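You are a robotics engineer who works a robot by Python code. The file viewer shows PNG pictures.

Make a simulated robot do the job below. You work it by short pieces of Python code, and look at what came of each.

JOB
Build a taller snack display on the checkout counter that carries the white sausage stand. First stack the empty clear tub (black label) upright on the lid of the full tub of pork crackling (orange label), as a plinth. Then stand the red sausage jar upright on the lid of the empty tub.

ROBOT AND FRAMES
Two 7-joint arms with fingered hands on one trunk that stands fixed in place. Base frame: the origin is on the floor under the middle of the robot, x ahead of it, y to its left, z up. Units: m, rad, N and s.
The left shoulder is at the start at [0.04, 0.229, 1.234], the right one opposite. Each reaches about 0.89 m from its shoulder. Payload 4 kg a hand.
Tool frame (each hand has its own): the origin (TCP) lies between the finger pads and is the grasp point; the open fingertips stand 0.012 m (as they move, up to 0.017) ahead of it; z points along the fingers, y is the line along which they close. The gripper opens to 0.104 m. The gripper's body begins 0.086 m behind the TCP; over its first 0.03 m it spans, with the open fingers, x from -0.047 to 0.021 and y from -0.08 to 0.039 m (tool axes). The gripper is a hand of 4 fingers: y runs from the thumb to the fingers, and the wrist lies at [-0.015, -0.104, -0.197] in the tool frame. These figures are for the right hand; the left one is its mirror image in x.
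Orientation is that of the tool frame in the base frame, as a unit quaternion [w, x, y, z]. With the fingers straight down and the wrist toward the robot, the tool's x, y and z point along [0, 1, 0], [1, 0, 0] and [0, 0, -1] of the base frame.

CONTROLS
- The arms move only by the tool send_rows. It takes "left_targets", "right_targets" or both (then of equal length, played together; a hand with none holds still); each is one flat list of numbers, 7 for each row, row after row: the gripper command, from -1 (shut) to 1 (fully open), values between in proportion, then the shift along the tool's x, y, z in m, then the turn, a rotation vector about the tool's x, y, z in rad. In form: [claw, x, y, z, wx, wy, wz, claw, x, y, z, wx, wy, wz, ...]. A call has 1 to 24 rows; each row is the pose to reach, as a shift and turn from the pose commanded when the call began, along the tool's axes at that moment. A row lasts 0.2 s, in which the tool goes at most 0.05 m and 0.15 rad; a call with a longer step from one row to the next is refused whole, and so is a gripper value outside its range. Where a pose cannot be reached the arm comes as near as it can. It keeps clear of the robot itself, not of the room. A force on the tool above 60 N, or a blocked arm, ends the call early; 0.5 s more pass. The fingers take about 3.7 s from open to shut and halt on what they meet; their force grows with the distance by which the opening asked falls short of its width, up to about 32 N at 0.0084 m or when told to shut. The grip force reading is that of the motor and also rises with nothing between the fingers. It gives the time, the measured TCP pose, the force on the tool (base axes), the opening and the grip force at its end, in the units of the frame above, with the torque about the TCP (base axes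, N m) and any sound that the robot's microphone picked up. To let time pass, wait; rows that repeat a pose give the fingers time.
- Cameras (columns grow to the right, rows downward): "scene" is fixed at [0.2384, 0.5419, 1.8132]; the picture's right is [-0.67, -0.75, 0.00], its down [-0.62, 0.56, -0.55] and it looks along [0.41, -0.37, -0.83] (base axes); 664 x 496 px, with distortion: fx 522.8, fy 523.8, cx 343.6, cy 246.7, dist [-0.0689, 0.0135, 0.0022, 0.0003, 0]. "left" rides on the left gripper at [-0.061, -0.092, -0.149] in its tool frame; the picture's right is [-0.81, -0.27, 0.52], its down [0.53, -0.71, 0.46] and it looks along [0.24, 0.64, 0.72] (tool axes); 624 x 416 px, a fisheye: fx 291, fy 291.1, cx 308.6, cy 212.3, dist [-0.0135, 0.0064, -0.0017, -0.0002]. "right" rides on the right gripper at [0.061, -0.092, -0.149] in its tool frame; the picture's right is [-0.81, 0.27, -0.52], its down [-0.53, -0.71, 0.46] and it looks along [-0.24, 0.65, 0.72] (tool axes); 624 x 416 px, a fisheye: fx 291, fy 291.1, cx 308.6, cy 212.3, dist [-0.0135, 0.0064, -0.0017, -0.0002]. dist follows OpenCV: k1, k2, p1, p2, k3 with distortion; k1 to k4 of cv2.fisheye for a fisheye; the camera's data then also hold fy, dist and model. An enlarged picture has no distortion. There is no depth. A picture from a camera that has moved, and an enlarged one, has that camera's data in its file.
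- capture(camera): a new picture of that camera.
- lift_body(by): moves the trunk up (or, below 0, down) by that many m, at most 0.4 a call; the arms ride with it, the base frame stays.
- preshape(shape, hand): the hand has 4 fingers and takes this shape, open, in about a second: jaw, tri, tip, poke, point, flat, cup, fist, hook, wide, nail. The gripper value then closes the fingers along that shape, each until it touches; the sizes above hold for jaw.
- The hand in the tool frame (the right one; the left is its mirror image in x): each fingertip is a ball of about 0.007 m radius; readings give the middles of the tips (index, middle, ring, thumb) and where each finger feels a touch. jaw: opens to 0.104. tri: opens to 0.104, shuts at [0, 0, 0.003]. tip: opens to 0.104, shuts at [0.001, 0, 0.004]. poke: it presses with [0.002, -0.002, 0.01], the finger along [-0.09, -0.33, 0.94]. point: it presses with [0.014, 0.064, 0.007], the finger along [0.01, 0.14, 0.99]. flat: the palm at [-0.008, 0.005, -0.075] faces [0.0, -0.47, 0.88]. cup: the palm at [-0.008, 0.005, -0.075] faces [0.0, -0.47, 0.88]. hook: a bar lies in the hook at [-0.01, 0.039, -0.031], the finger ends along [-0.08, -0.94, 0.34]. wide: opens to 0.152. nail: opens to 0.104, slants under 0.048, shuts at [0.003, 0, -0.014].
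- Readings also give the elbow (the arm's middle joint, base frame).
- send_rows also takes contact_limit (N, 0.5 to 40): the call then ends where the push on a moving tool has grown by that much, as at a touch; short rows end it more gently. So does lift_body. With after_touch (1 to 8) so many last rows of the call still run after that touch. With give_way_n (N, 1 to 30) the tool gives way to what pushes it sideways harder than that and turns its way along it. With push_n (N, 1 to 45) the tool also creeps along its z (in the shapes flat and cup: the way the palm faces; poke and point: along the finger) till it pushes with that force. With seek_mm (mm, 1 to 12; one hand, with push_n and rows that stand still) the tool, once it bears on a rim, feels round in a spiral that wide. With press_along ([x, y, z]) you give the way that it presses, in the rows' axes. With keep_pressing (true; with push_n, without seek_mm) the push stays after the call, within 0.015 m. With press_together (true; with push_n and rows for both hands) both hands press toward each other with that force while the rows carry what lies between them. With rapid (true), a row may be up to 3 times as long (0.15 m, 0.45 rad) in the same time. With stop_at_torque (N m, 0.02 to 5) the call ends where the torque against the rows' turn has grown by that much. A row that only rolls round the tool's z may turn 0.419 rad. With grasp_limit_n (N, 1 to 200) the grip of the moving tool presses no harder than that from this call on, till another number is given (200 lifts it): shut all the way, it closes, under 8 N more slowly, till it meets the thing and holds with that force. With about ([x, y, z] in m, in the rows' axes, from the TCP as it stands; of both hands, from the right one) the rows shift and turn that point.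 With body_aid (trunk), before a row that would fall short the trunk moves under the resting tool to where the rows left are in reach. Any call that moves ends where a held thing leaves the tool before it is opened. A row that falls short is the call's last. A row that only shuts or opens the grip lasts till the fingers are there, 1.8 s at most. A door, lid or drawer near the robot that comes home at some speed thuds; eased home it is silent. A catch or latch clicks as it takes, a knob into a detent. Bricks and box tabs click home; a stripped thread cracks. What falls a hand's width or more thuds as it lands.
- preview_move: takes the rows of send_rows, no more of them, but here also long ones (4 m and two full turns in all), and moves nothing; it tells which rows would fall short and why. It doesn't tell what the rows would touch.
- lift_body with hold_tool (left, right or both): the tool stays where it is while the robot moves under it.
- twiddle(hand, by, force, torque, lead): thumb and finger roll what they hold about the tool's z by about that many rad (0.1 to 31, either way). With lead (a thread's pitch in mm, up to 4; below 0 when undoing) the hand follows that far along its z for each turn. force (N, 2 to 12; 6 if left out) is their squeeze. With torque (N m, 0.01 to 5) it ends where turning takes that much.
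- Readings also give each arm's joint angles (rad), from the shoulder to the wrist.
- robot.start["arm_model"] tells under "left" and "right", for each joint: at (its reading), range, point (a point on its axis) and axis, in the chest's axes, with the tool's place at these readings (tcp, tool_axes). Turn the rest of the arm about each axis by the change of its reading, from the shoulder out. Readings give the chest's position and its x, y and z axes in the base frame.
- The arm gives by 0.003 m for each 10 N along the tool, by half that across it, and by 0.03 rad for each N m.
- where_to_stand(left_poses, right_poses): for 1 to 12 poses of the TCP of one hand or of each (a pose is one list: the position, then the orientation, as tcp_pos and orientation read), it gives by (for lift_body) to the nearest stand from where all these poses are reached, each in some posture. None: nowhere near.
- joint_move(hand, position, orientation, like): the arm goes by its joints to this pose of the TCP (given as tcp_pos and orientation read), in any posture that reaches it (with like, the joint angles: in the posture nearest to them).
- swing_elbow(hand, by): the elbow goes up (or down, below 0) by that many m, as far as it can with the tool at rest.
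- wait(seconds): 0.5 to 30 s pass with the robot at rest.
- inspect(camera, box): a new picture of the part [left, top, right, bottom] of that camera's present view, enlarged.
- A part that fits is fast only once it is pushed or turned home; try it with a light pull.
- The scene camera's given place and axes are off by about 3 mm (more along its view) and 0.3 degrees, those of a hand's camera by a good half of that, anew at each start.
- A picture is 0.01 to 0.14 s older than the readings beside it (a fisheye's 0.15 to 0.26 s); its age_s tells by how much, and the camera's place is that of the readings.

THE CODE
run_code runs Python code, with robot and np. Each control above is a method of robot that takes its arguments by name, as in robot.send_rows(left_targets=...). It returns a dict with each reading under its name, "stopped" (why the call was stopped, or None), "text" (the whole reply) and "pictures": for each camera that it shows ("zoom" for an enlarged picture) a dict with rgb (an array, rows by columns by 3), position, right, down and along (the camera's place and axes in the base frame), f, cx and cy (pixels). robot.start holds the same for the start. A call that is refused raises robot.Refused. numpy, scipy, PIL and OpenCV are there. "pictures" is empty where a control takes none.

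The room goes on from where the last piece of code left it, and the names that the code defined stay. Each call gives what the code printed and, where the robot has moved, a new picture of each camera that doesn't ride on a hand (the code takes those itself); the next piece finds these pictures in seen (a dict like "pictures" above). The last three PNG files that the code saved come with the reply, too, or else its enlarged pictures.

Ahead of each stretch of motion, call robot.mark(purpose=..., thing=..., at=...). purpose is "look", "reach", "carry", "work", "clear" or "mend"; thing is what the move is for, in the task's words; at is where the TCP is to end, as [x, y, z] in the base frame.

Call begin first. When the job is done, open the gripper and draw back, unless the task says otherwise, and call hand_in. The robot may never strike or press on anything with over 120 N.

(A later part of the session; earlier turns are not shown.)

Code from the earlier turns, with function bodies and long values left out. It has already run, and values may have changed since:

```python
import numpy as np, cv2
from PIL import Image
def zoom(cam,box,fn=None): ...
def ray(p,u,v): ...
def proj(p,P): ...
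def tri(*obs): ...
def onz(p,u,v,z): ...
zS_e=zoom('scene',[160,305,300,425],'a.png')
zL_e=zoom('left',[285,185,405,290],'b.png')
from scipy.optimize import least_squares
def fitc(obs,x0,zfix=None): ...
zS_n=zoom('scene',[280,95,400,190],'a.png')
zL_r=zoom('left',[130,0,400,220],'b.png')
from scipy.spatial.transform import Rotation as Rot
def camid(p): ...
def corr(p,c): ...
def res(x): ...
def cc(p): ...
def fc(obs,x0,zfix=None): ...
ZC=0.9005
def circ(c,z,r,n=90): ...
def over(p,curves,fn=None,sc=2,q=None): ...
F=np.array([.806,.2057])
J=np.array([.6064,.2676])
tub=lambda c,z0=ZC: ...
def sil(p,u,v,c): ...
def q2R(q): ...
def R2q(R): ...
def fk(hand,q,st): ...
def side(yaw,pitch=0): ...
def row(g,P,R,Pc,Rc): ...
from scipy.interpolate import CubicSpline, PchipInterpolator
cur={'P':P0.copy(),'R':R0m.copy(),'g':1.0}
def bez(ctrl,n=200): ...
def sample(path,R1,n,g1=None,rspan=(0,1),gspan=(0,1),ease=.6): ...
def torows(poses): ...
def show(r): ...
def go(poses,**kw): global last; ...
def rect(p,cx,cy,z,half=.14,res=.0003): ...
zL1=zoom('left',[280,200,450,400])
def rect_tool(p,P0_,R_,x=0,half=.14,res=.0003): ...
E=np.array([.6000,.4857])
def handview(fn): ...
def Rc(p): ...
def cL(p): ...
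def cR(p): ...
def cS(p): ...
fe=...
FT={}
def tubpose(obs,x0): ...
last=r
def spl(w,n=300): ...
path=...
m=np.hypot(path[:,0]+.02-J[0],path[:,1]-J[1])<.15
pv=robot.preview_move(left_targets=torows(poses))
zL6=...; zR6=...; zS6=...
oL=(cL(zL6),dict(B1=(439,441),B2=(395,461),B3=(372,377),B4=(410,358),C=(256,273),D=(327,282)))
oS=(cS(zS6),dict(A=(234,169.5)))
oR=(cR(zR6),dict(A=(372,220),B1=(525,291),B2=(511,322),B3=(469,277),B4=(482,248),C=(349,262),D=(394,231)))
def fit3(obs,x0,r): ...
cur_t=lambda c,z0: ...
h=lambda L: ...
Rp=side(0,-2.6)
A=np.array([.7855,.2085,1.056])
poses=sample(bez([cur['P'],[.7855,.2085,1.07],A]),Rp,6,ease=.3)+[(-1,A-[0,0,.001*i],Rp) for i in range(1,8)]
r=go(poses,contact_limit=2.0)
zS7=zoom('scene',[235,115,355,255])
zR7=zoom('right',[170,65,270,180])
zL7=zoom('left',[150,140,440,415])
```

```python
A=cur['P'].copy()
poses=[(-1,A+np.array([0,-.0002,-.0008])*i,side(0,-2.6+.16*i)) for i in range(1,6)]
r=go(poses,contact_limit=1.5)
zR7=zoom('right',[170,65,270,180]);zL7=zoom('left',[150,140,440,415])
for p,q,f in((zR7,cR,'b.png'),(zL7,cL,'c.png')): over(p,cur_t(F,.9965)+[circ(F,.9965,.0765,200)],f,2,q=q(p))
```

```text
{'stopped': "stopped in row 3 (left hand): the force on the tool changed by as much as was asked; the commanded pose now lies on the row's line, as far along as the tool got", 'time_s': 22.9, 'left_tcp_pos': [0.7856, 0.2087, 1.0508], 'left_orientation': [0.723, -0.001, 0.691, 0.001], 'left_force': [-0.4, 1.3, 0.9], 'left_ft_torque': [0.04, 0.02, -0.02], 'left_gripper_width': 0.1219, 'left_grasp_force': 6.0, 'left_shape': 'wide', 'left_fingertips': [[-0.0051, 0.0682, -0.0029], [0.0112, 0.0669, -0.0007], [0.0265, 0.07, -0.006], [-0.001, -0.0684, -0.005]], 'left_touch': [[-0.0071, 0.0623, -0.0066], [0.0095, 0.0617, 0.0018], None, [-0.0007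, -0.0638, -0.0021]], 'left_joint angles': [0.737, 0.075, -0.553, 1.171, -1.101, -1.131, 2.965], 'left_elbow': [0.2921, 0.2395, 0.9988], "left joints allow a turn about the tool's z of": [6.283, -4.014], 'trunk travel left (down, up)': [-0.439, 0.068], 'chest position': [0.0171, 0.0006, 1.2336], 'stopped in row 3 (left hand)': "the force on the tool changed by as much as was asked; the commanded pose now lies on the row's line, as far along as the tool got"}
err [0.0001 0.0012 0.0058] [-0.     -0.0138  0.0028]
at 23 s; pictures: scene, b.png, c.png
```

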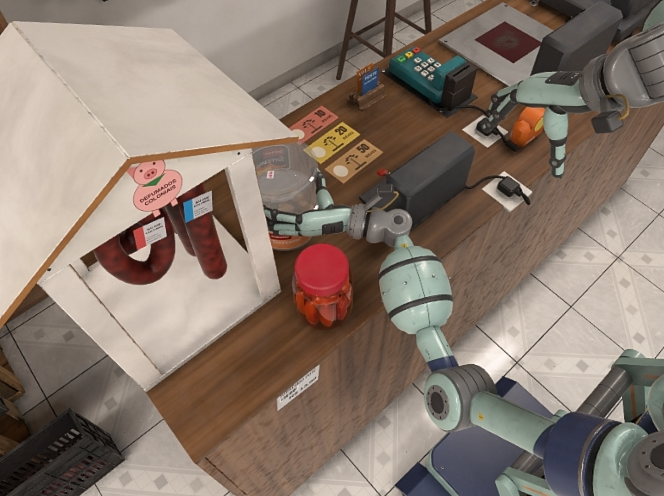

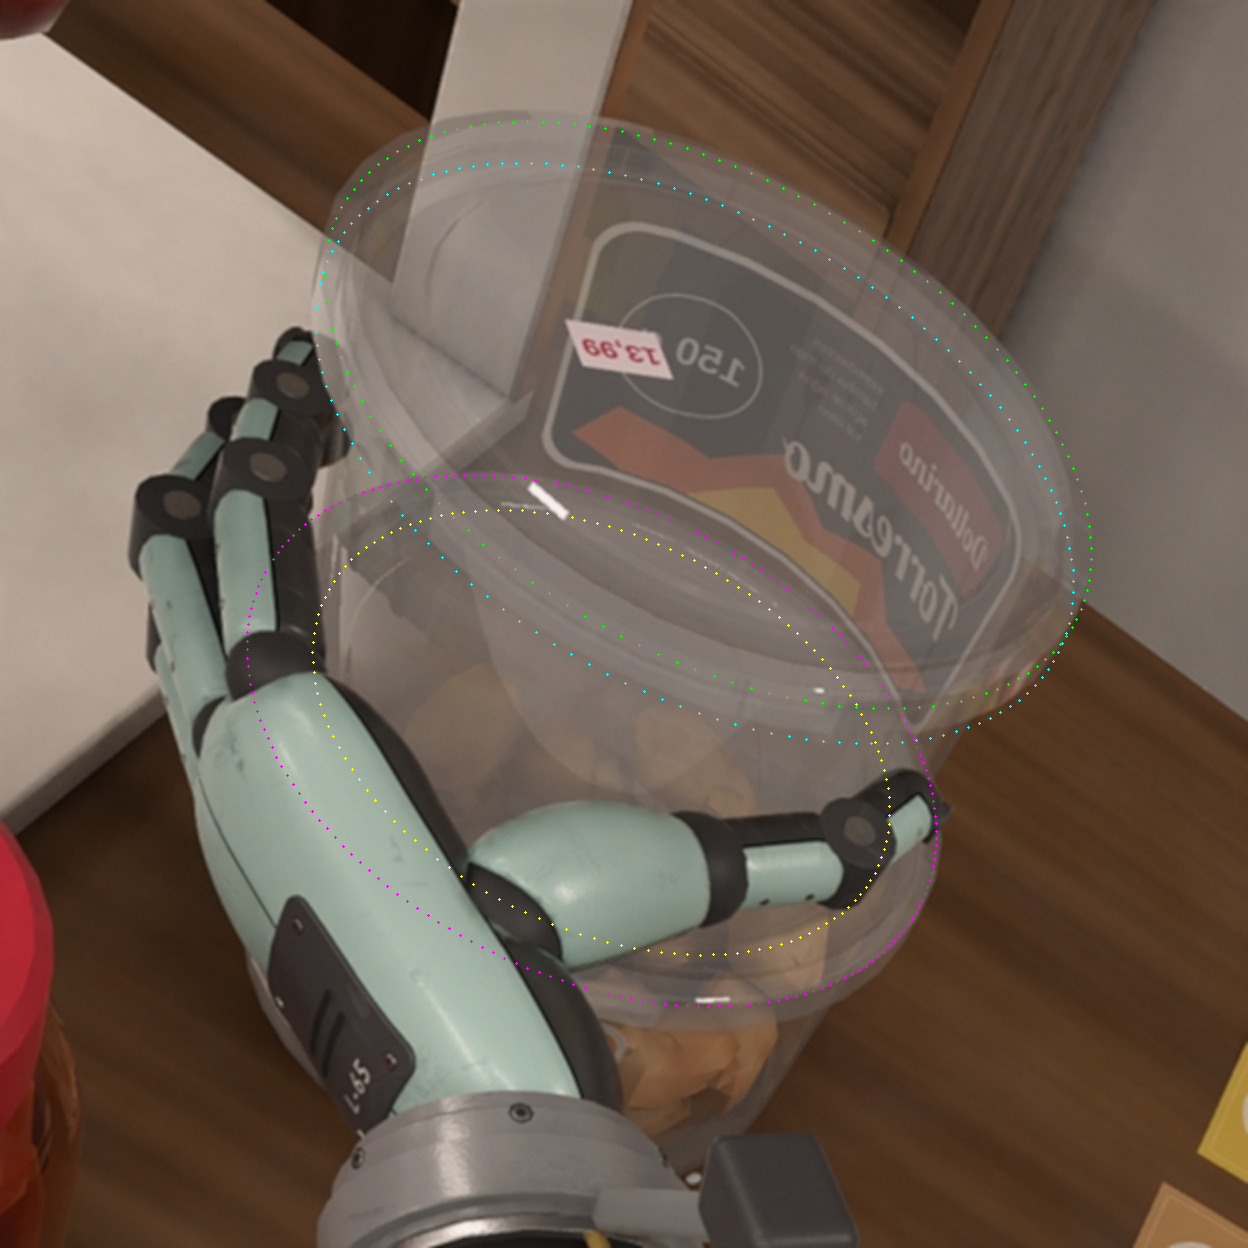

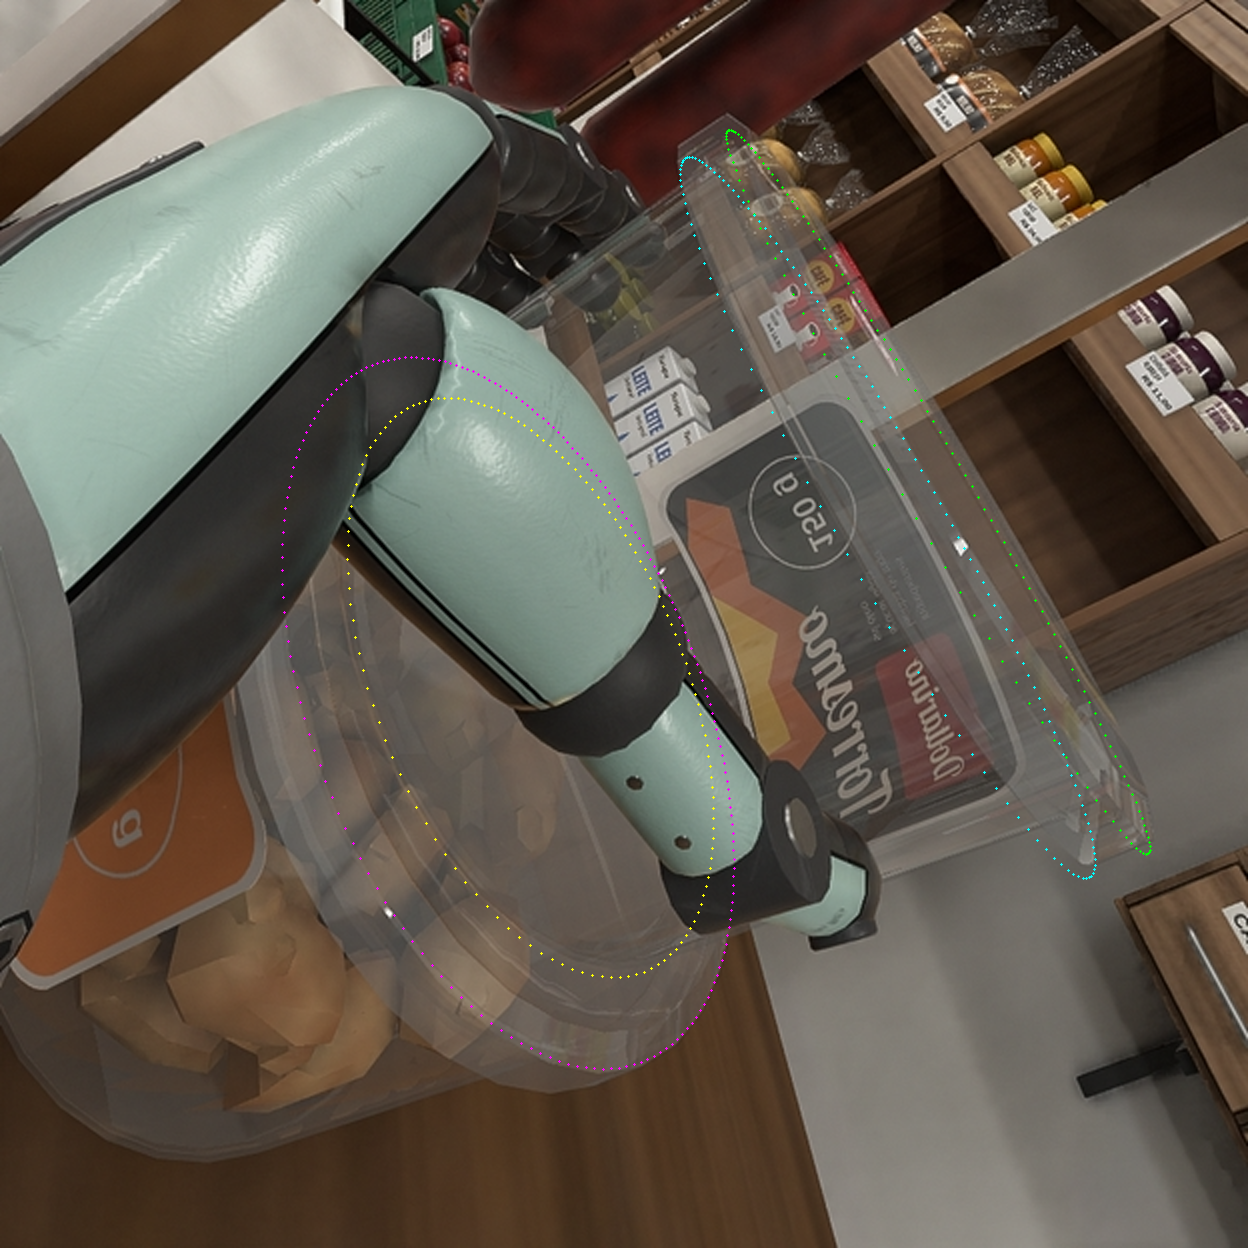

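```python
def seg(a,b,r,n=5): return [np.r_[np.array(a)*(1-t)+np.array(b)*t,r] for t in np.linspace(0,1,n)]
HM=[]
HM+=seg((-.008,.028,-.078),(-.007,.064,-.051),.010)+seg((-.007,.064,-.051),(-.005,.0825,-.0148),.009)
for x in (.011,.028): HM+=seg((x,.033,-.078),(x,.075,-.054),.010)+seg((x,.075,-.054),(x,.086,-.028),.009)+seg((x,.086,-.028),(x,.084,-.013),.008)
HM+=seg((0,-.031,-.09),(0,-.04,-.065),.016)+seg((0,-.045,-.054),(0,-.0675,-.028),.010)+seg((0,-.0675,-.028),(0,-.083,-.0146),.009)
for x in (-.008,.012,.031): HM+=seg((x,.02,-.085),(x,-.05,-.122),.016)
HM+=seg((.015,-.06,-.138),(.015,-.104,-.197),.036)+[np.array([-.066,-.095,-.155,.022])]
HM=np.array(HM)
def dcyl(P,c,r,z0,z1):
    a=np.hypot(P[:,0]-c[0],P[:,1]-c[1])-r;b=np.maximum(z0-P[:,2],P[:,2]-z1)
    return np.hypot(np.maximum(a,0),np.maximum(b,0))+np.minimum(np.maximum(a,b),0)
def dbox(P,lo,hi):
    q=np.maximum(np.array(lo)-P,P-np.array(hi));return np.linalg.norm(np.maximum(q,0),axis=1)+np.minimum(q.max(1),0)
OB={'jar':lambda P:np.minimum(dcyl(P,J,.0565,.9,1.02),dcyl(P,J,.046,1.02,1.056)),
    'tubs':lambda P:np.minimum(np.minimum(dcyl(P,F,.070,.9,1.09),dcyl(P,F,.077,1.082,1.095)),dcyl(P,F,.077,.985,.998)),
    'post':lambda P:dbox(P,(.686,.312,.9),(.705,.365,1.32)),
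    'roof':lambda P:dbox(P,(.664,.242,1.281),(1.02,.5,1.42)),
    'lamp':lambda P:dbox(P,(.618,-.2,.9),(.76,.04,1.036)),
    'rhand':lambda P:dbox(P,(.34,-.03,1.276),(.53,.048,1.5)),
    'counter':lambda P:dbox(P,(.53,-1,0),(1.06,.62,.901))}
def clear(poses,extra=None,skip=()):
    M=HM if extra is None else extra
    for k,f in OB.items():
        if k in skip: continue
        d=[(f(P+M[:,:3]@R.T)-M[:,3]).min() for g,P,R in poses];print(k,(np.array(d)*1000).round().astype(int).tolist())
save=dict(cur)
cur['g']=1.0
out=sample(spl([cur['P'],(.774,.206,1.061),(.762,.201,1.090),(.742,.196,1.122),(.69,.195,1.135)]),side(0),10,ease=.6)
out=[(1.0,cur['P'],cur['R'])]+out
clear(out)
cur['g'],cur['P'],cur['R']=out[-1]
GJ=np.array([J[0]-.003,J[1]-.001,.99])
inn=sample(spl([cur['P'],(.62,.215,1.135),(.577,.250,1.115),(.568,.264,1.06),(.579,.266,1.007),GJ]),side(0),16,ease=.8)
print();clear(inn)
cur.update(save)
print(robot.preview_move(left_targets=torows(out+inn[1::2]))['text'])
```

```text
jar [31, 26, 21, 24, 23, 24, 27, 30, 31, 32, 32]
tubs [0, 5, 12, 11, 12, 16, 23, 35, 47, 57, 64]
post [29, 26, 24, 25, 26, 25, 22, 22, 22, 25, 26]
roof [195, 193, 189, 181, 166, 150, 138, 132, 131, 131, 131]
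lamp [34, 36, 38, 43, 50, 61, 75, 86, 96, 103, 107]
rhand [182, 174, 162, 147, 130, 112, 95, 82, 75, 71, 69]
counter [90, 95, 105, 119, 137, 154, 168, 176, 180, 182, 183]

jar [33, 33, 35, 37, 41, 40, 37, 37, 38, 34, 32, 28, 22, 15, 9, 6]
tubs [70, 80, 94, 111, 131, 143, 155, 163, 167, 169, 172, 167, 158, 147, 138, 132]
post [27, 31, 40, 53, 69, 86, 103, 116, 122, 123, 123, 120, 113, 102, 93, 88]
roof [131, 131, 132, 135, 142, 152, 167, 186, 208, 229, 248, 266, 277, 283, 285, 287]
lamp [111, 116, 118, 121, 125, 134, 144, 151, 151, 148, 147, 146, 144, 141, 139, 138]
rhand [70, 70, 71, 74, 80, 91, 106, 126, 146, 166, 184, 201, 215, 223, 228, 230]
counter [183, 184, 185, 186, 187, 185, 179, 168, 148, 126, 105, 85, 68, 55, 47, 43]
every row is in reach
left fingertips at the last pose, as now bent (base frame): [[0.599, 0.335, 0.997], [0.602, 0.334, 0.98], [0.596, 0.337, 0.964], [0.598, 0.198, 0.992]]
at 23 s; pictures: scene
```

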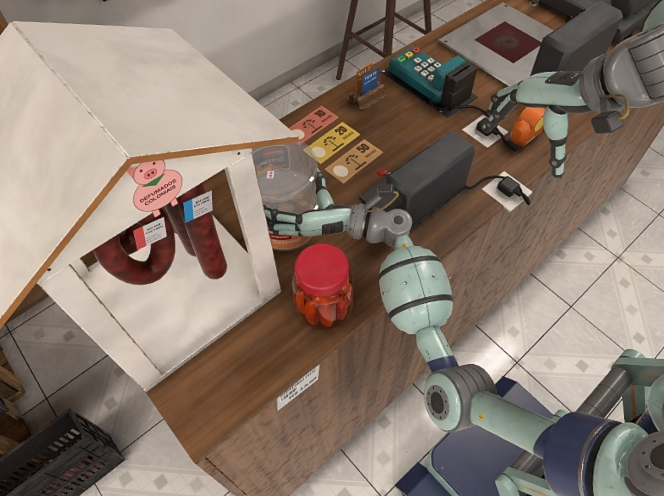

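```python
robot.mark(purpose='clear',thing='empty clear tub (black label)',at=out[-1][1].tolist())
r=go(out)
if r['stopped'] is None:
    robot.mark(purpose='reach',thing='red sausage jar',at=GJ.tolist())
    r=go(inn)
zA=handview('a.png')
zR8=zoom('right',[170,65,270,180]);zS8=zoom('scene',[235,125,355,255])
for p,q,f in((zR8,cR,'b.png'),(zS8,cS,'c.png')): over(p,cur_t(F,.9965)+[circ(F,.9965,.0765,200)],f,2,q=q(p))
```

```text
{'stopped': None, 'time_s': 26.8, 'left_tcp_pos': [0.687, 0.1955, 1.1353], 'left_orientation': [0.705, 0.0, 0.709, -0.002], 'left_force': [-0.1, 0.0, -0.4], 'left_ft_torque': [-0.02, 0.01, 0.0], 'left_gripper_width': 0.1509, 'left_grasp_force': 0.0, 'left_shape': 'wide', 'left_fingertips': [[-0.0056, 0.0824, -0.0143], [0.0109, 0.0834, -0.0131], [0.0276, 0.0848, -0.0165], [0.0004, -0.0825, -0.0154]], 'left_joint angles': [0.593, 0.101, -0.513, 1.758, -0.97, -1.36, 2.503], 'left_elbow': [0.2523, 0.2495, 0.9637], "left joints allow a turn about the tool's z of": [3.84, -1.745], 'trunk travel left (down, up)': [-0.439, 0.068], 'chest position': [0.017, 0.0007, 1.2332]}
err [-0.003   0.0005  0.0003] [-0.0028  0.0057 -0.0028]
{'stopped': None, 'time_s': 30.5, 'left_tcp_pos': [0.6021, 0.2685, 0.99], 'left_orientation': [0.706, -0.001, 0.708, -0.004], 'left_force': [0.4, -0.3, 0.1], 'left_ft_torque': [-0.03, 0.02, -0.02], 'left_gripper_width': 0.1509, 'left_grasp_force': 0.2, 'left_shape': 'wide', 'left_fingertips': [[-0.0056, 0.0824, -0.0143], [0.0109, 0.0834, -0.0131], [0.0276, 0.0848, -0.0165], [0.0004, -0.0825, -0.0154]], 'left_joint angles': [0.192, 0.339, -0.51, 1.888, -1.07, -1.258, 2.838], 'left_elbow': [0.1292, 0.3295, 0.9185], "left joints allow a turn about the tool's z of": [4.712, -2.443], 'trunk travel left (down, up)': [-0.439, 0.068], 'chest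 position': [0.0169, 0.0007, 1.234]}
err [-0.0013  0.0019  0.    ] [-0.0071  0.0028 -0.0042]
at 30 s; pictures: scene, a.png, b.png, c.png
```

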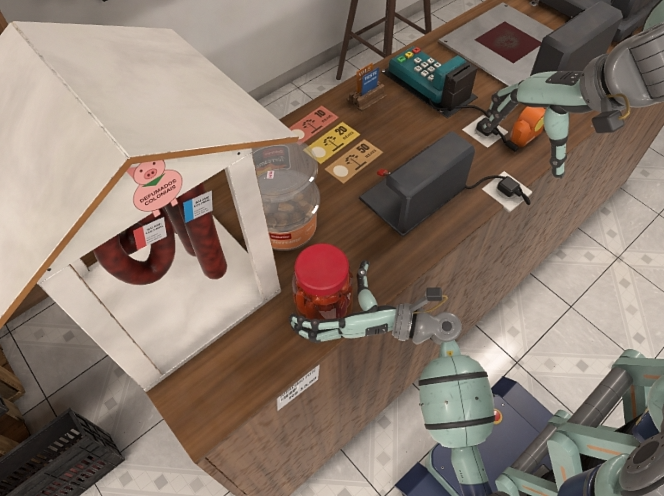

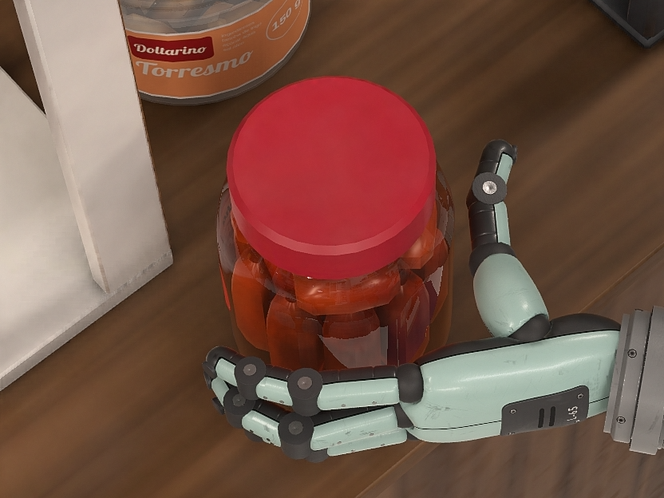

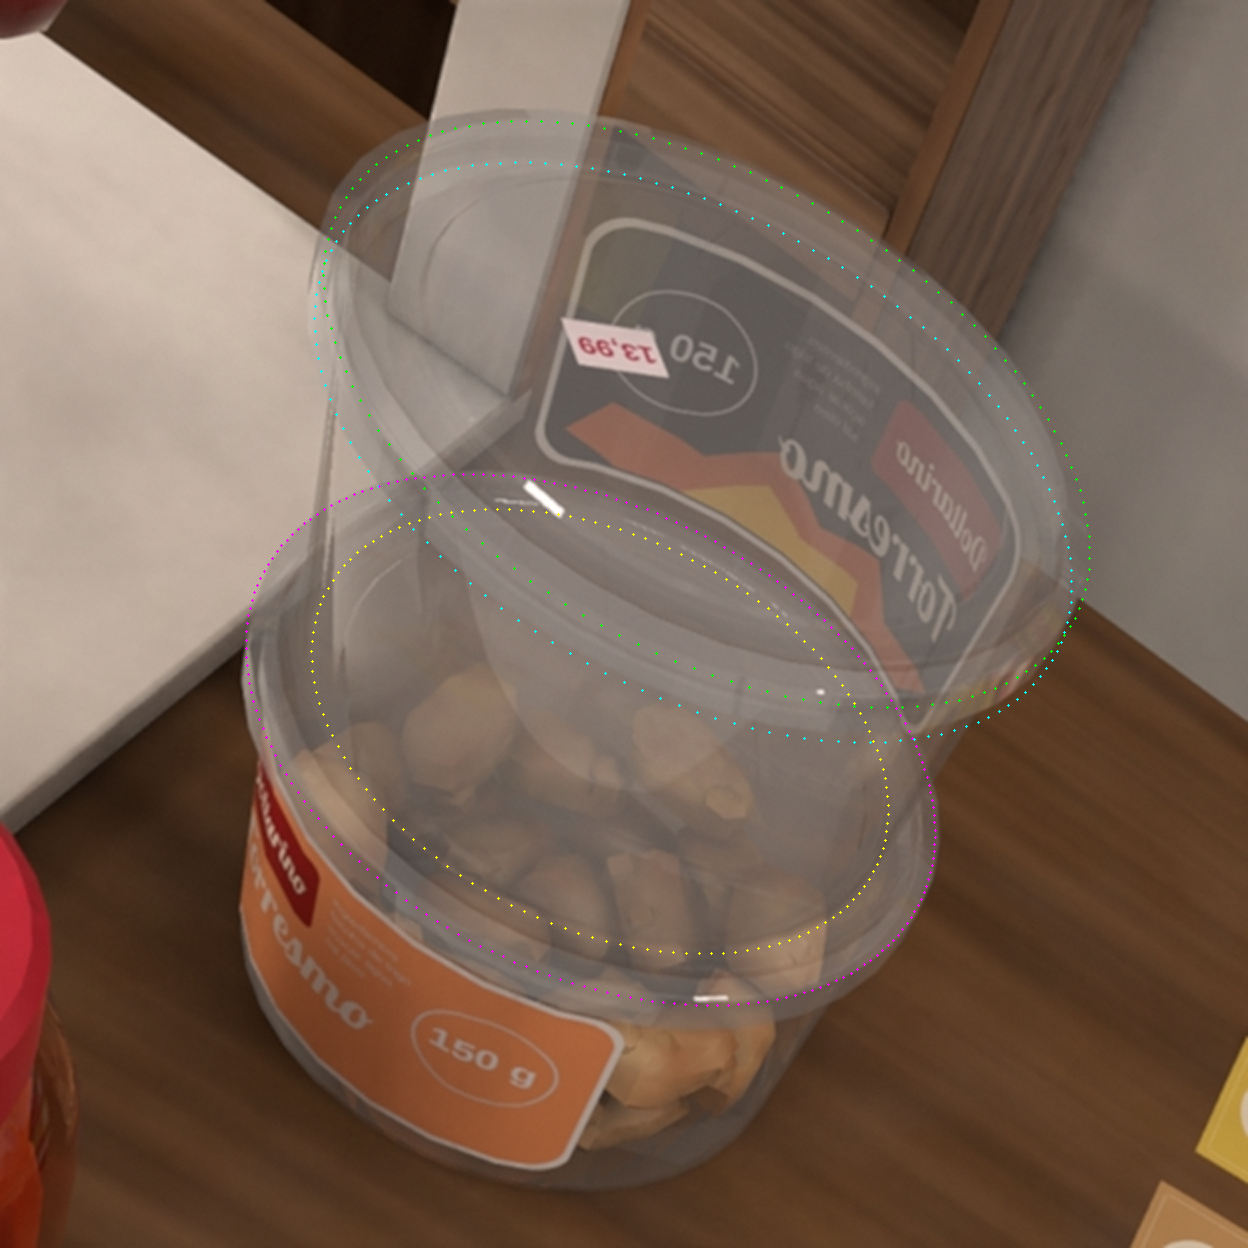

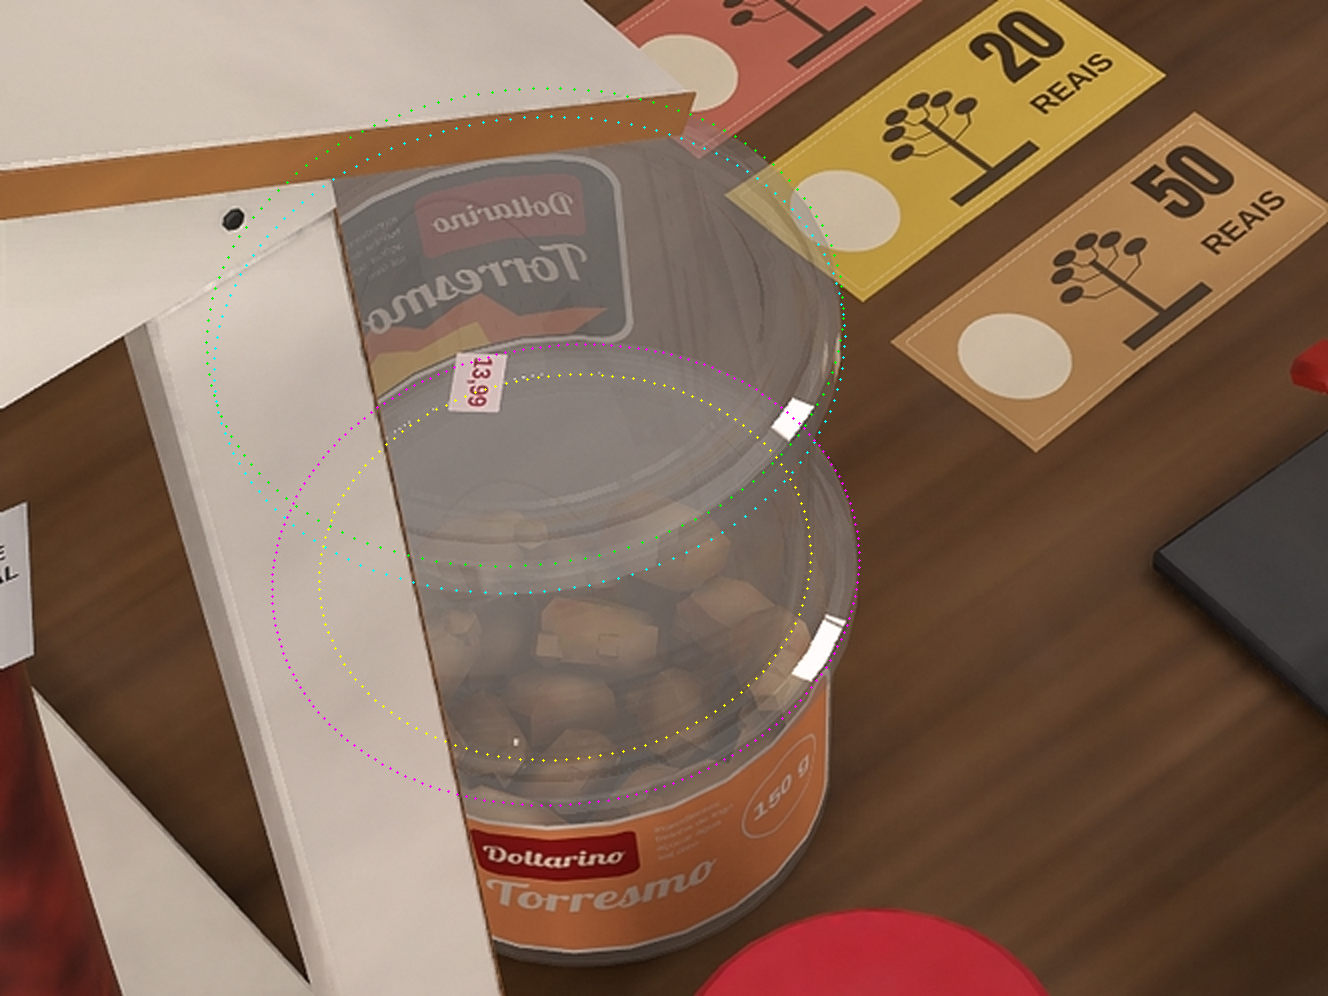

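```python
print('top lid',fit3([(cS(zS8),h([(700,127),(770,172),(820,235),(841,310)])),(cR(zR8),h([(309,280),(335,185),(420,125),(530,108),(660,125),(800,180),(920,265),(1020,380),(1080,530)]))],[.8,.2,1.1],.0765))
print('price',tri((cS(zS8),478/2,382/2),(cR(zR8),614/2,347/2)))
cur['P']=np.array(last['left_tcp_pos']);cur['R']=q2R(last['left_orientation'])
zJ0=zoom('left',[180,140,450,415]);zRJ0=zoom('right',[70,110,190,240])
r=go([(-1,cur['P'],cur['R'])]*2,grasp_limit_n=30)
zB=handview('a.png');zJ1=zoom('left',[180,140,450,415],'b.png');zRJ1=zoom('right',[70,110,190,240],'c.png')
```

```text
top lid (array([0.8039, 0.2072, 1.0922]), array([ 1.2, -3.1]), np.float64(0.0004))
price (array([0.79484696, 0.22790785, 1.09526065]), [0.0002, 0.0002])
{'stopped': None, 'time_s': 33.2, 'left_tcp_pos': [0.6011, 0.2672, 0.9901], 'left_orientation': [0.705, 0.001, 0.709, -0.003], 'left_force': [-1.5, -0.3, -0.2], 'left_mean force': [-0.78, 0.24, -0.04], 'left_ft_torque': [0.19, -0.03, -0.03], 'left_gripper_width': 0.0941, 'left_grasp_force': 29.6, 'left_shape': 'wide', 'left_fingertips': [[-0.0059, 0.0562, 0.0032], [0.0103, 0.0552, 0.0039], [0.027, 0.055, -0.0006], [-0.0012, -0.061, 0.0002]], 'left_touch': [[-0.007, 0.0498, -0.0103], [0.0118, 0.0506, 0.0047], [0.0274, 0.0509, 0.0009], [-0.0018, -0.0542, -0.0052]], 'left_joint angles': [0.192, 0.34, -0.513, 1.888, -1.073, -1.258, 2.838], 'left_elbow': [0.1321, 0.3263, 0.9151], "left joints allow a turn about the tool's z of": [4.712, -2.443], 'trunk travel left (down, up)': [-0.439, 0.068], 'chest position': [0.0167, 0.0005, 1.234]}
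err [-0.001  -0.0013  0.0001] [ 0.0042  0.0028 -0.0014]
at 33 s; pictures: scene, a.png, b.png, c.png
```

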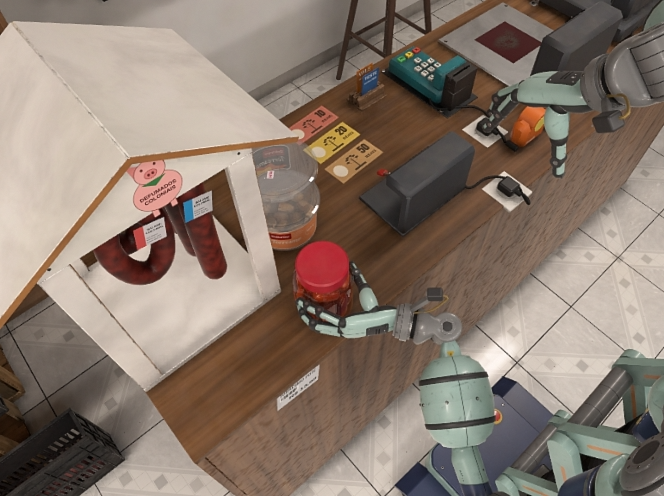

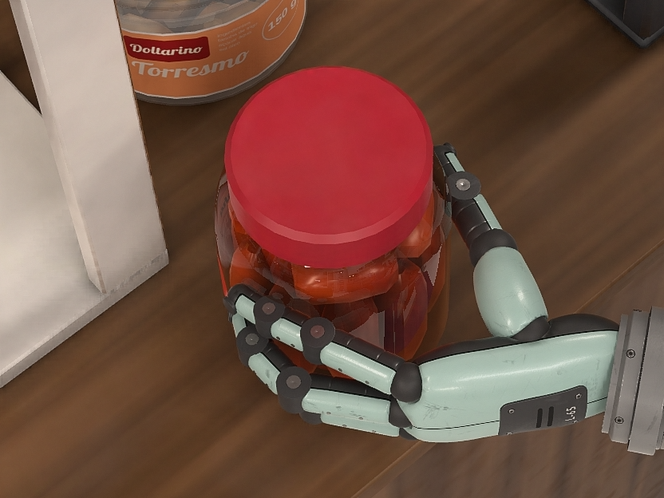

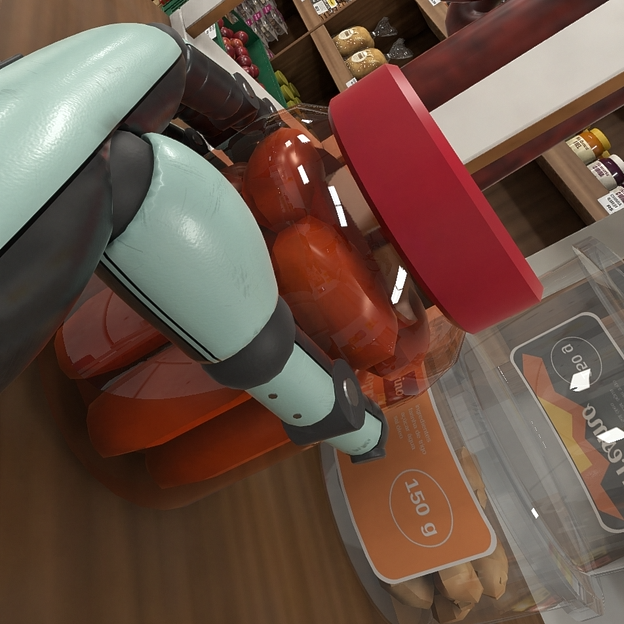

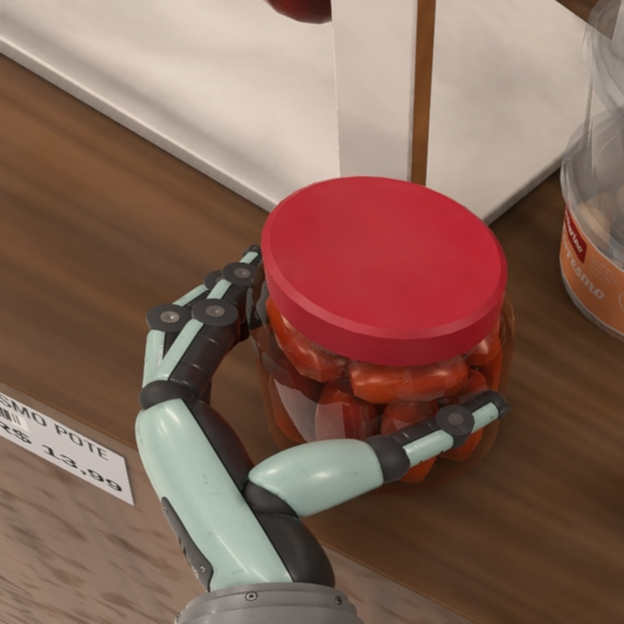

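```python
robot.mark(purpose='carry',thing='red sausage jar',at=[.796,.208,1.184])
r=go(sample(bez([cur['P'],cur['P']+[0,0,.018],cur['P']+[0,-.004,.03]]),cur['R'],6,ease=.9))
zJ2=zoom('left',[180,140,450,415],'b.png');zRJ2=zoom('right',[60,95,190,240],'c.png');zC=handview('a.png')
```

```text
{'stopped': None, 'time_s': 34.8, 'left_tcp_pos': [0.6016, 0.2629, 1.0198], 'left_orientation': [0.704, -0.001, 0.71, -0.004], 'left_force': [0.1, 0.1, -10.1], 'left_ft_torque': [-0.01, 0.07, 0.0], 'left_gripper_width': 0.0973, 'left_grasp_force': 30.0, 'left_shape': 'wide', 'left_fingertips': [[-0.005, 0.0575, 0.0025], [0.0118, 0.0576, 0.0047], [0.0297, 0.0568, -0.0001], [0.0011, -0.0605, 0.0012]], 'left_touch': [[-0.0066, 0.0503, -0.0088], [0.0123, 0.0531, 0.0038], [0.0289, 0.052, 0.0001], [0.0, -0.0523, -0.0074]], 'left_joint angles': [0.225, 0.337, -0.508, 1.958, -1.023, -1.302, 2.744], 'left_elbow': [0.1398, 0.3286, 0.92], "left joints allow a turn about the tool's z of": [4.887, -2.269], 'trunk travel left (down, up)': [-0.439, 0.068], 'chest position': [0.0183, 0.0006, 1.2338]}
err [-0.0005 -0.0016 -0.0002] [ 0.      0.0057 -0.    ]
at 35 s; pictures: scene, b.png, c.png, a.png
```

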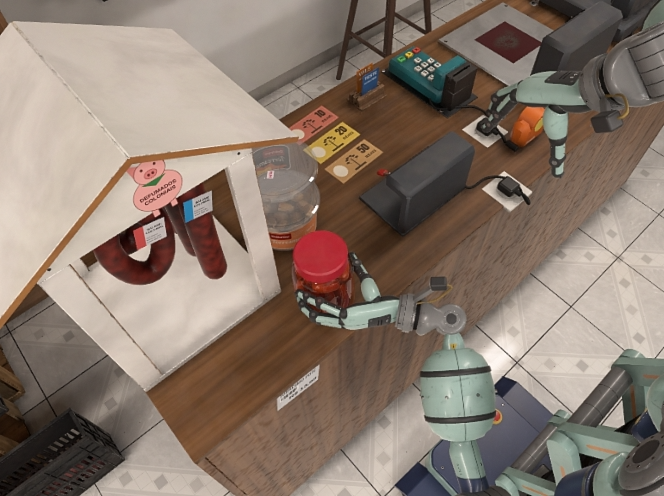

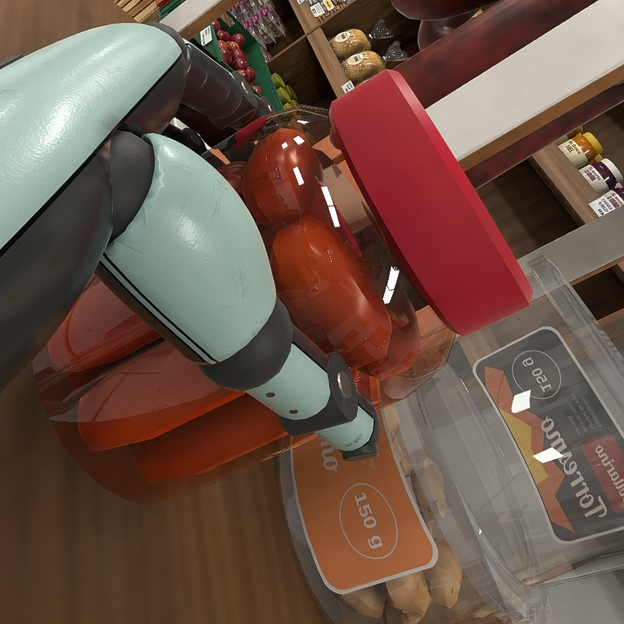

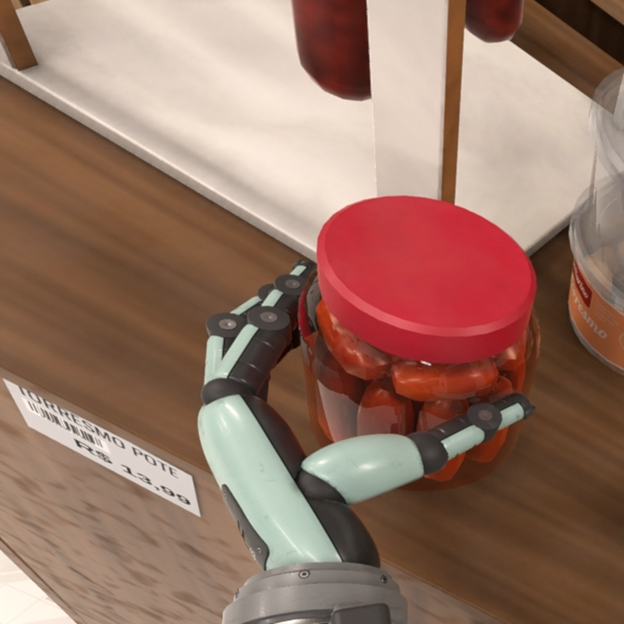

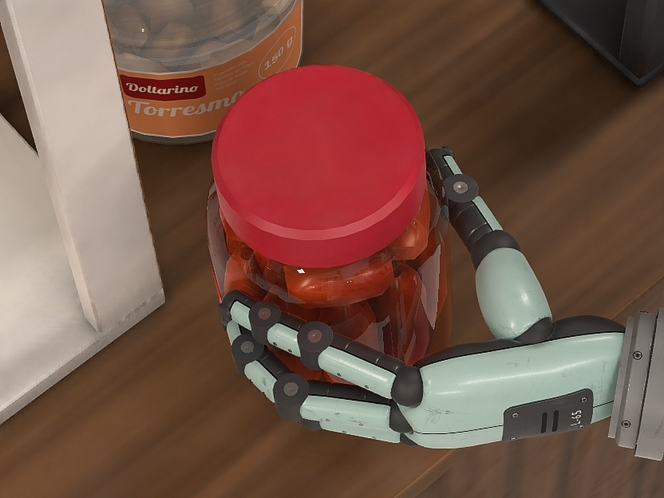

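```python
def lidmask(p):
    im=cv2.GaussianBlur(p['rgb'],(3,3),0).astype(int);R_,G_,B_=im[...,0],im[...,1],im[...,2]
    m=((R_>G_*1.6)&(R_>70)&(B_>=G_-1)&(R_-G_>50)).astype('u1')
    m=cv2.morphologyEx(m,cv2.MORPH_OPEN,cv2.getStructuringElement(cv2.MORPH_ELLIPSE,(9,9)))
    n,l,st,_=cv2.connectedComponentsWithStats(m);k=1+st[1:,4].argmax()
    return cv2.convexHull(np.argwhere(l==k)[:,::-1].astype('i4'))[:,0].astype(float)
DIRS=np.stack([np.cos(np.linspace(0,2*np.pi,48,endpoint=False)),np.sin(np.linspace(0,2*np.pi,48,endpoint=False))])
def lidpts(x,r,hh):
    P=np.vstack([circ((0,0),0,r-.0025,120),circ((0,0),-.002,r,120),circ((0,0),-hh,r,120)])
    return x[:3]+P@Rot.from_rotvec([x[3],x[4],0]).as_matrix().T
def lidfit(views,x0,dims=None):
    H=[(lidmask(p)@DIRS).max(0)+.5 for p in views]
    def res(x):
        P=lidpts(x,*(dims or x[5:7]));return np.concatenate([(proj(p,P)@DIRS).max(0)-h_ for p,h_ in zip(views,H)])
    s=least_squares(res,np.r_[x0,0,0] if dims else np.r_[x0,0,0,.0455,.024],loss='soft_l1',x_scale=.01)
    print(s.x[:3].round(4),np.degrees(s.x[3:5]).round(2),s.x[5:].round(4),s.fun.std().round(2));return s.x
x0=lidfit([cS(zA),cL(zJ0),cR(zRJ0)],[.606,.267,1.055]);dims=tuple(x0[5:7])
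x1=lidfit([cS(zB),cL(zJ1),cR(zRJ1)],[.606,.267,1.055],dims)
x2=lidfit([cS(zC),cL(zJ2),cR(zRJ2)],[.606,.267,1.085],dims)
over(zJ2,[lidpts(x2,*dims)],'a.png',2,q=cL(zJ2))
print('eave lower front corner',tri((cS(zS_n),109,250),(cL(zL_r),544,154)),'upper',tri((cS(zS_n),118,220),(cL(zL_r),545,136)))
Lx=robot.capture(camera='left')['pictures']['left'];Image.fromarray(Lx['rgb']).save('b.png')
```

```text
[0.6059 0.2677 1.0546] [ 0.89 -1.33] [0.0452 0.0242] 1.79
[0.6094 0.2633 1.0535] [ 1.14 -1.92] [] 1.49
[0.6145 0.2617 1.081 ] [0.57 1.06] [] 1.39
eave lower front corner (array([0.66547126, 0.25032089, 1.28989709]), [0.0001, 0.0001]) upper (array([0.66603239, 0.24612895, 1.29767117]), [0.0002, 0.0002])
at 35 s; pictures: a.png, b.png
```

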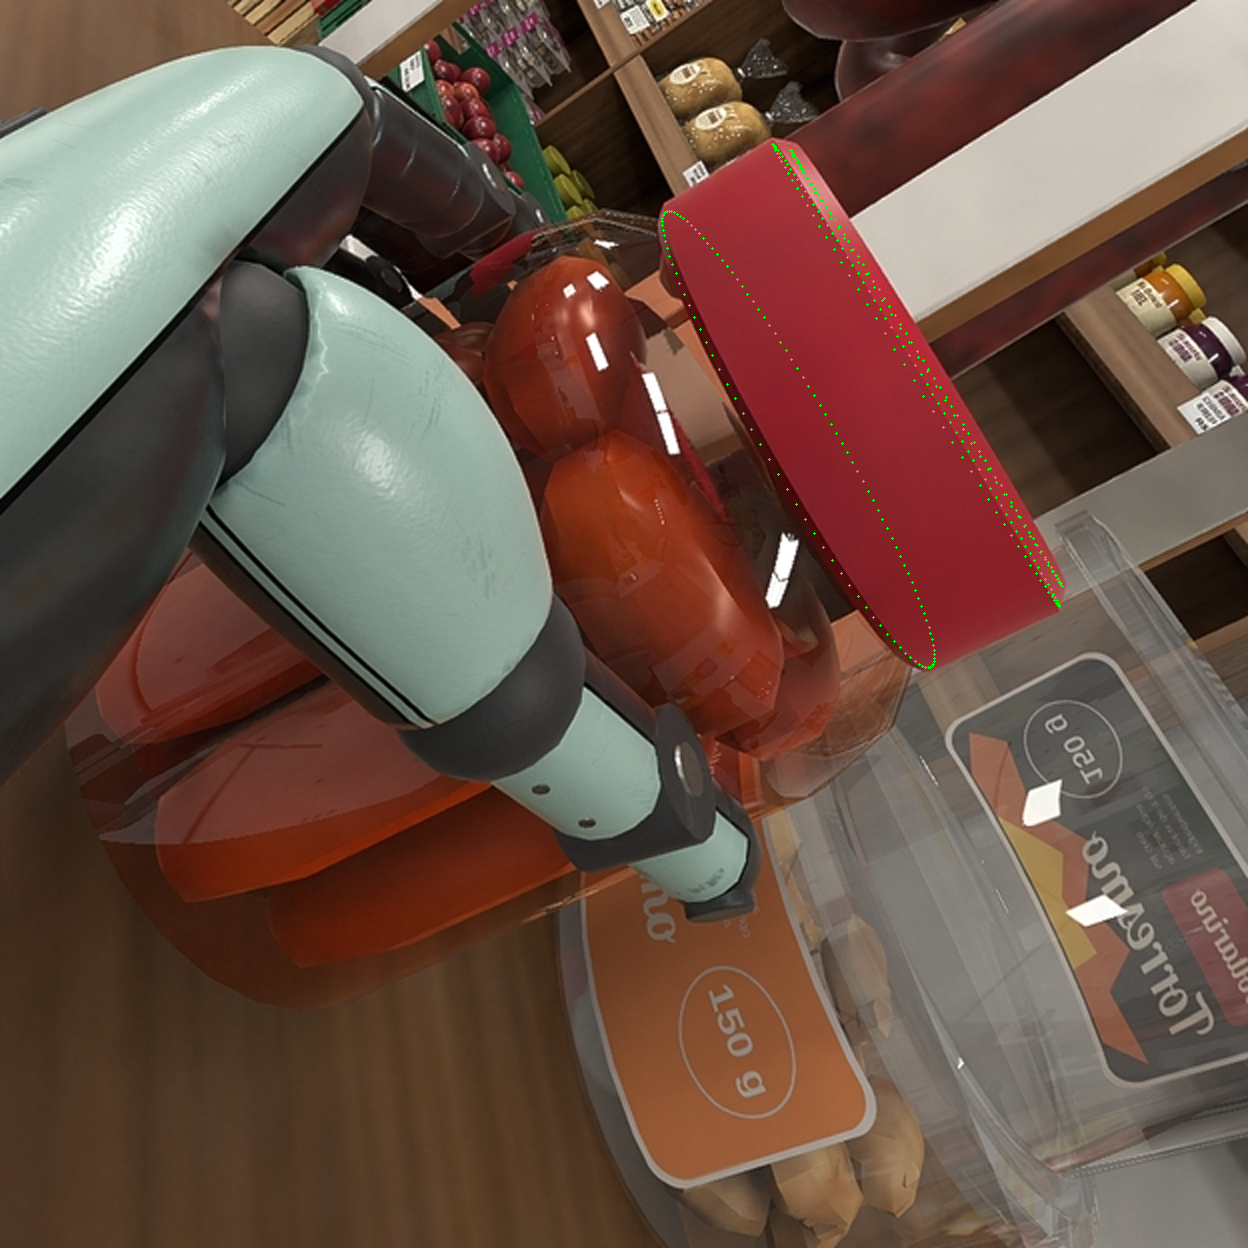

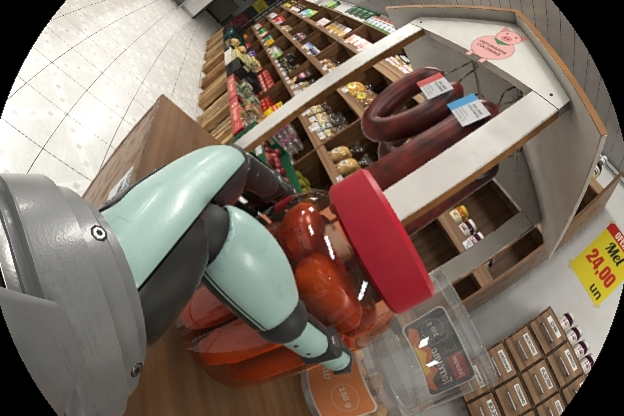

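```python
Rj=Rot.from_rotvec(np.radians([.3,-2.7,.2])).as_matrix()@cur['R']
path=spl([cur['P'],(.603,.246,1.10),(.615,.224,1.175),(.655,.212,1.206),(.72,.210,1.208),(.795,.210,1.203)])
poses=sample(path,Rj,22,rspan=(0,.5),ease=.9)
JM=np.array([[x,-.0015+r_*np.cos(a),.010+r_*np.sin(a),0] for x,r_ in((.094,.056),(.05,.056),(0,.056),(-.025,.056),(-.062,.046)) for a in np.linspace(0,6.28,36)])
clear(poses,JM,skip=('jar','counter','lamp','rhand'));clear(poses,skip=('jar','counter'))
pv=robot.preview_move(left_targets=torows(poses));print(pv['text'])
if 'every row is in reach' in pv['text']:
    robot.mark(purpose='carry',thing='red sausage jar',at=[.795,.209,1.188])
    r=go(poses)
    zJ3=zoom('left',[180,140,450,415],'b.png');zRJ3=zoom('right',[165,15,305,175],'c.png');zS3=zoom('scene',[225,85,385,245],'a.png')
```

```text
tubs [70, 68, 67, 66, 65, 63, 64, 62, 59, 49, 35, 22, 22, 24, 22, 19, 17, 15, 13, 13, 12, 12]
post [33, 34, 35, 36, 38, 41, 44, 47, 50, 51, 50, 48, 47, 48, 49, 52, 59, 66, 74, 80, 85, 87]
roof [196, 189, 178, 165, 150, 132, 112, 92, 70, 49, 30, 17, 9, 7, 8, 10, 11, 12, 13, 14, 14, 14]
tubs [137, 138, 140, 137, 135, 135, 137, 141, 146, 150, 145, 135, 124, 111, 99, 89, 82, 77, 69, 64, 61, 60]
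post [88, 88, 88, 88, 87, 87, 87, 87, 85, 78, 66, 49, 30, 14, 8, 7, 10, 17, 21, 27, 33, 35]
roof [255, 249, 239, 227, 212, 196, 178, 159, 140, 118, 96, 76, 61, 57, 58, 58, 56, 57, 58, 58, 59, 59]
lamp [135, 134, 131, 130, 129, 130, 134, 141, 150, 160, 170, 179, 173, 164, 155, 146, 139, 133, 128, 125, 124, 123]
rhand [200, 194, 184, 172, 159, 143, 126, 108, 91, 74, 61, 51, 47, 45, 48, 56, 67, 78, 86, 90, 94, 96]
every row is in reach
left fingertips at the last pose, as now bent (base frame): [[0.798, 0.265, 1.209], [0.8, 0.265, 1.192], [0.796, 0.265, 1.175], [0.796, 0.148, 1.203]]
{'stopped': None, 'time_s': 40.3, 'left_tcp_pos': [0.7958, 0.2074, 1.2033], 'left_orientation': [0.723, 0.0, 0.691, 0.0], 'left_force': [-0.7, -0.6, -8.0], 'left_ft_torque': [0.01, 0.09, 0.04], 'left_gripper_width': 0.095, 'left_grasp_force': 30.4, 'left_shape': 'wide', 'left_fingertips': [[-0.0045, 0.0573, 0.0025], [0.0118, 0.0576, 0.0047], [0.0297, 0.0568, -0.0001], [0.0011, -0.0605, 0.0012]], 'left_touch': [[-0.0047, 0.0512, -0.0052], [0.0124, 0.0534, 0.0057], [0.0289, 0.0512, 0.0008], [0.0015, -0.0519, -0.0074]], 'left_joint angles': [0.963, 0.126, -0.593, 1.326, -0.827, -1.281, 2.662], 'left_elbow': [0.3354, 0.2545, 1.0582], "left joints allow a turn about the tool's z of": [3.84, -2.094], 'trunk travel left (down, up)': [-0.439, 0.068], 'chest position': [0.0198, 0.0002, 1.2318]}
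err [ 0.0008 -0.0026  0.0003] [ 0.0017 -0.001   0.001 ]
at 40 s; pictures: scene, b.png, c.png, a.png
```

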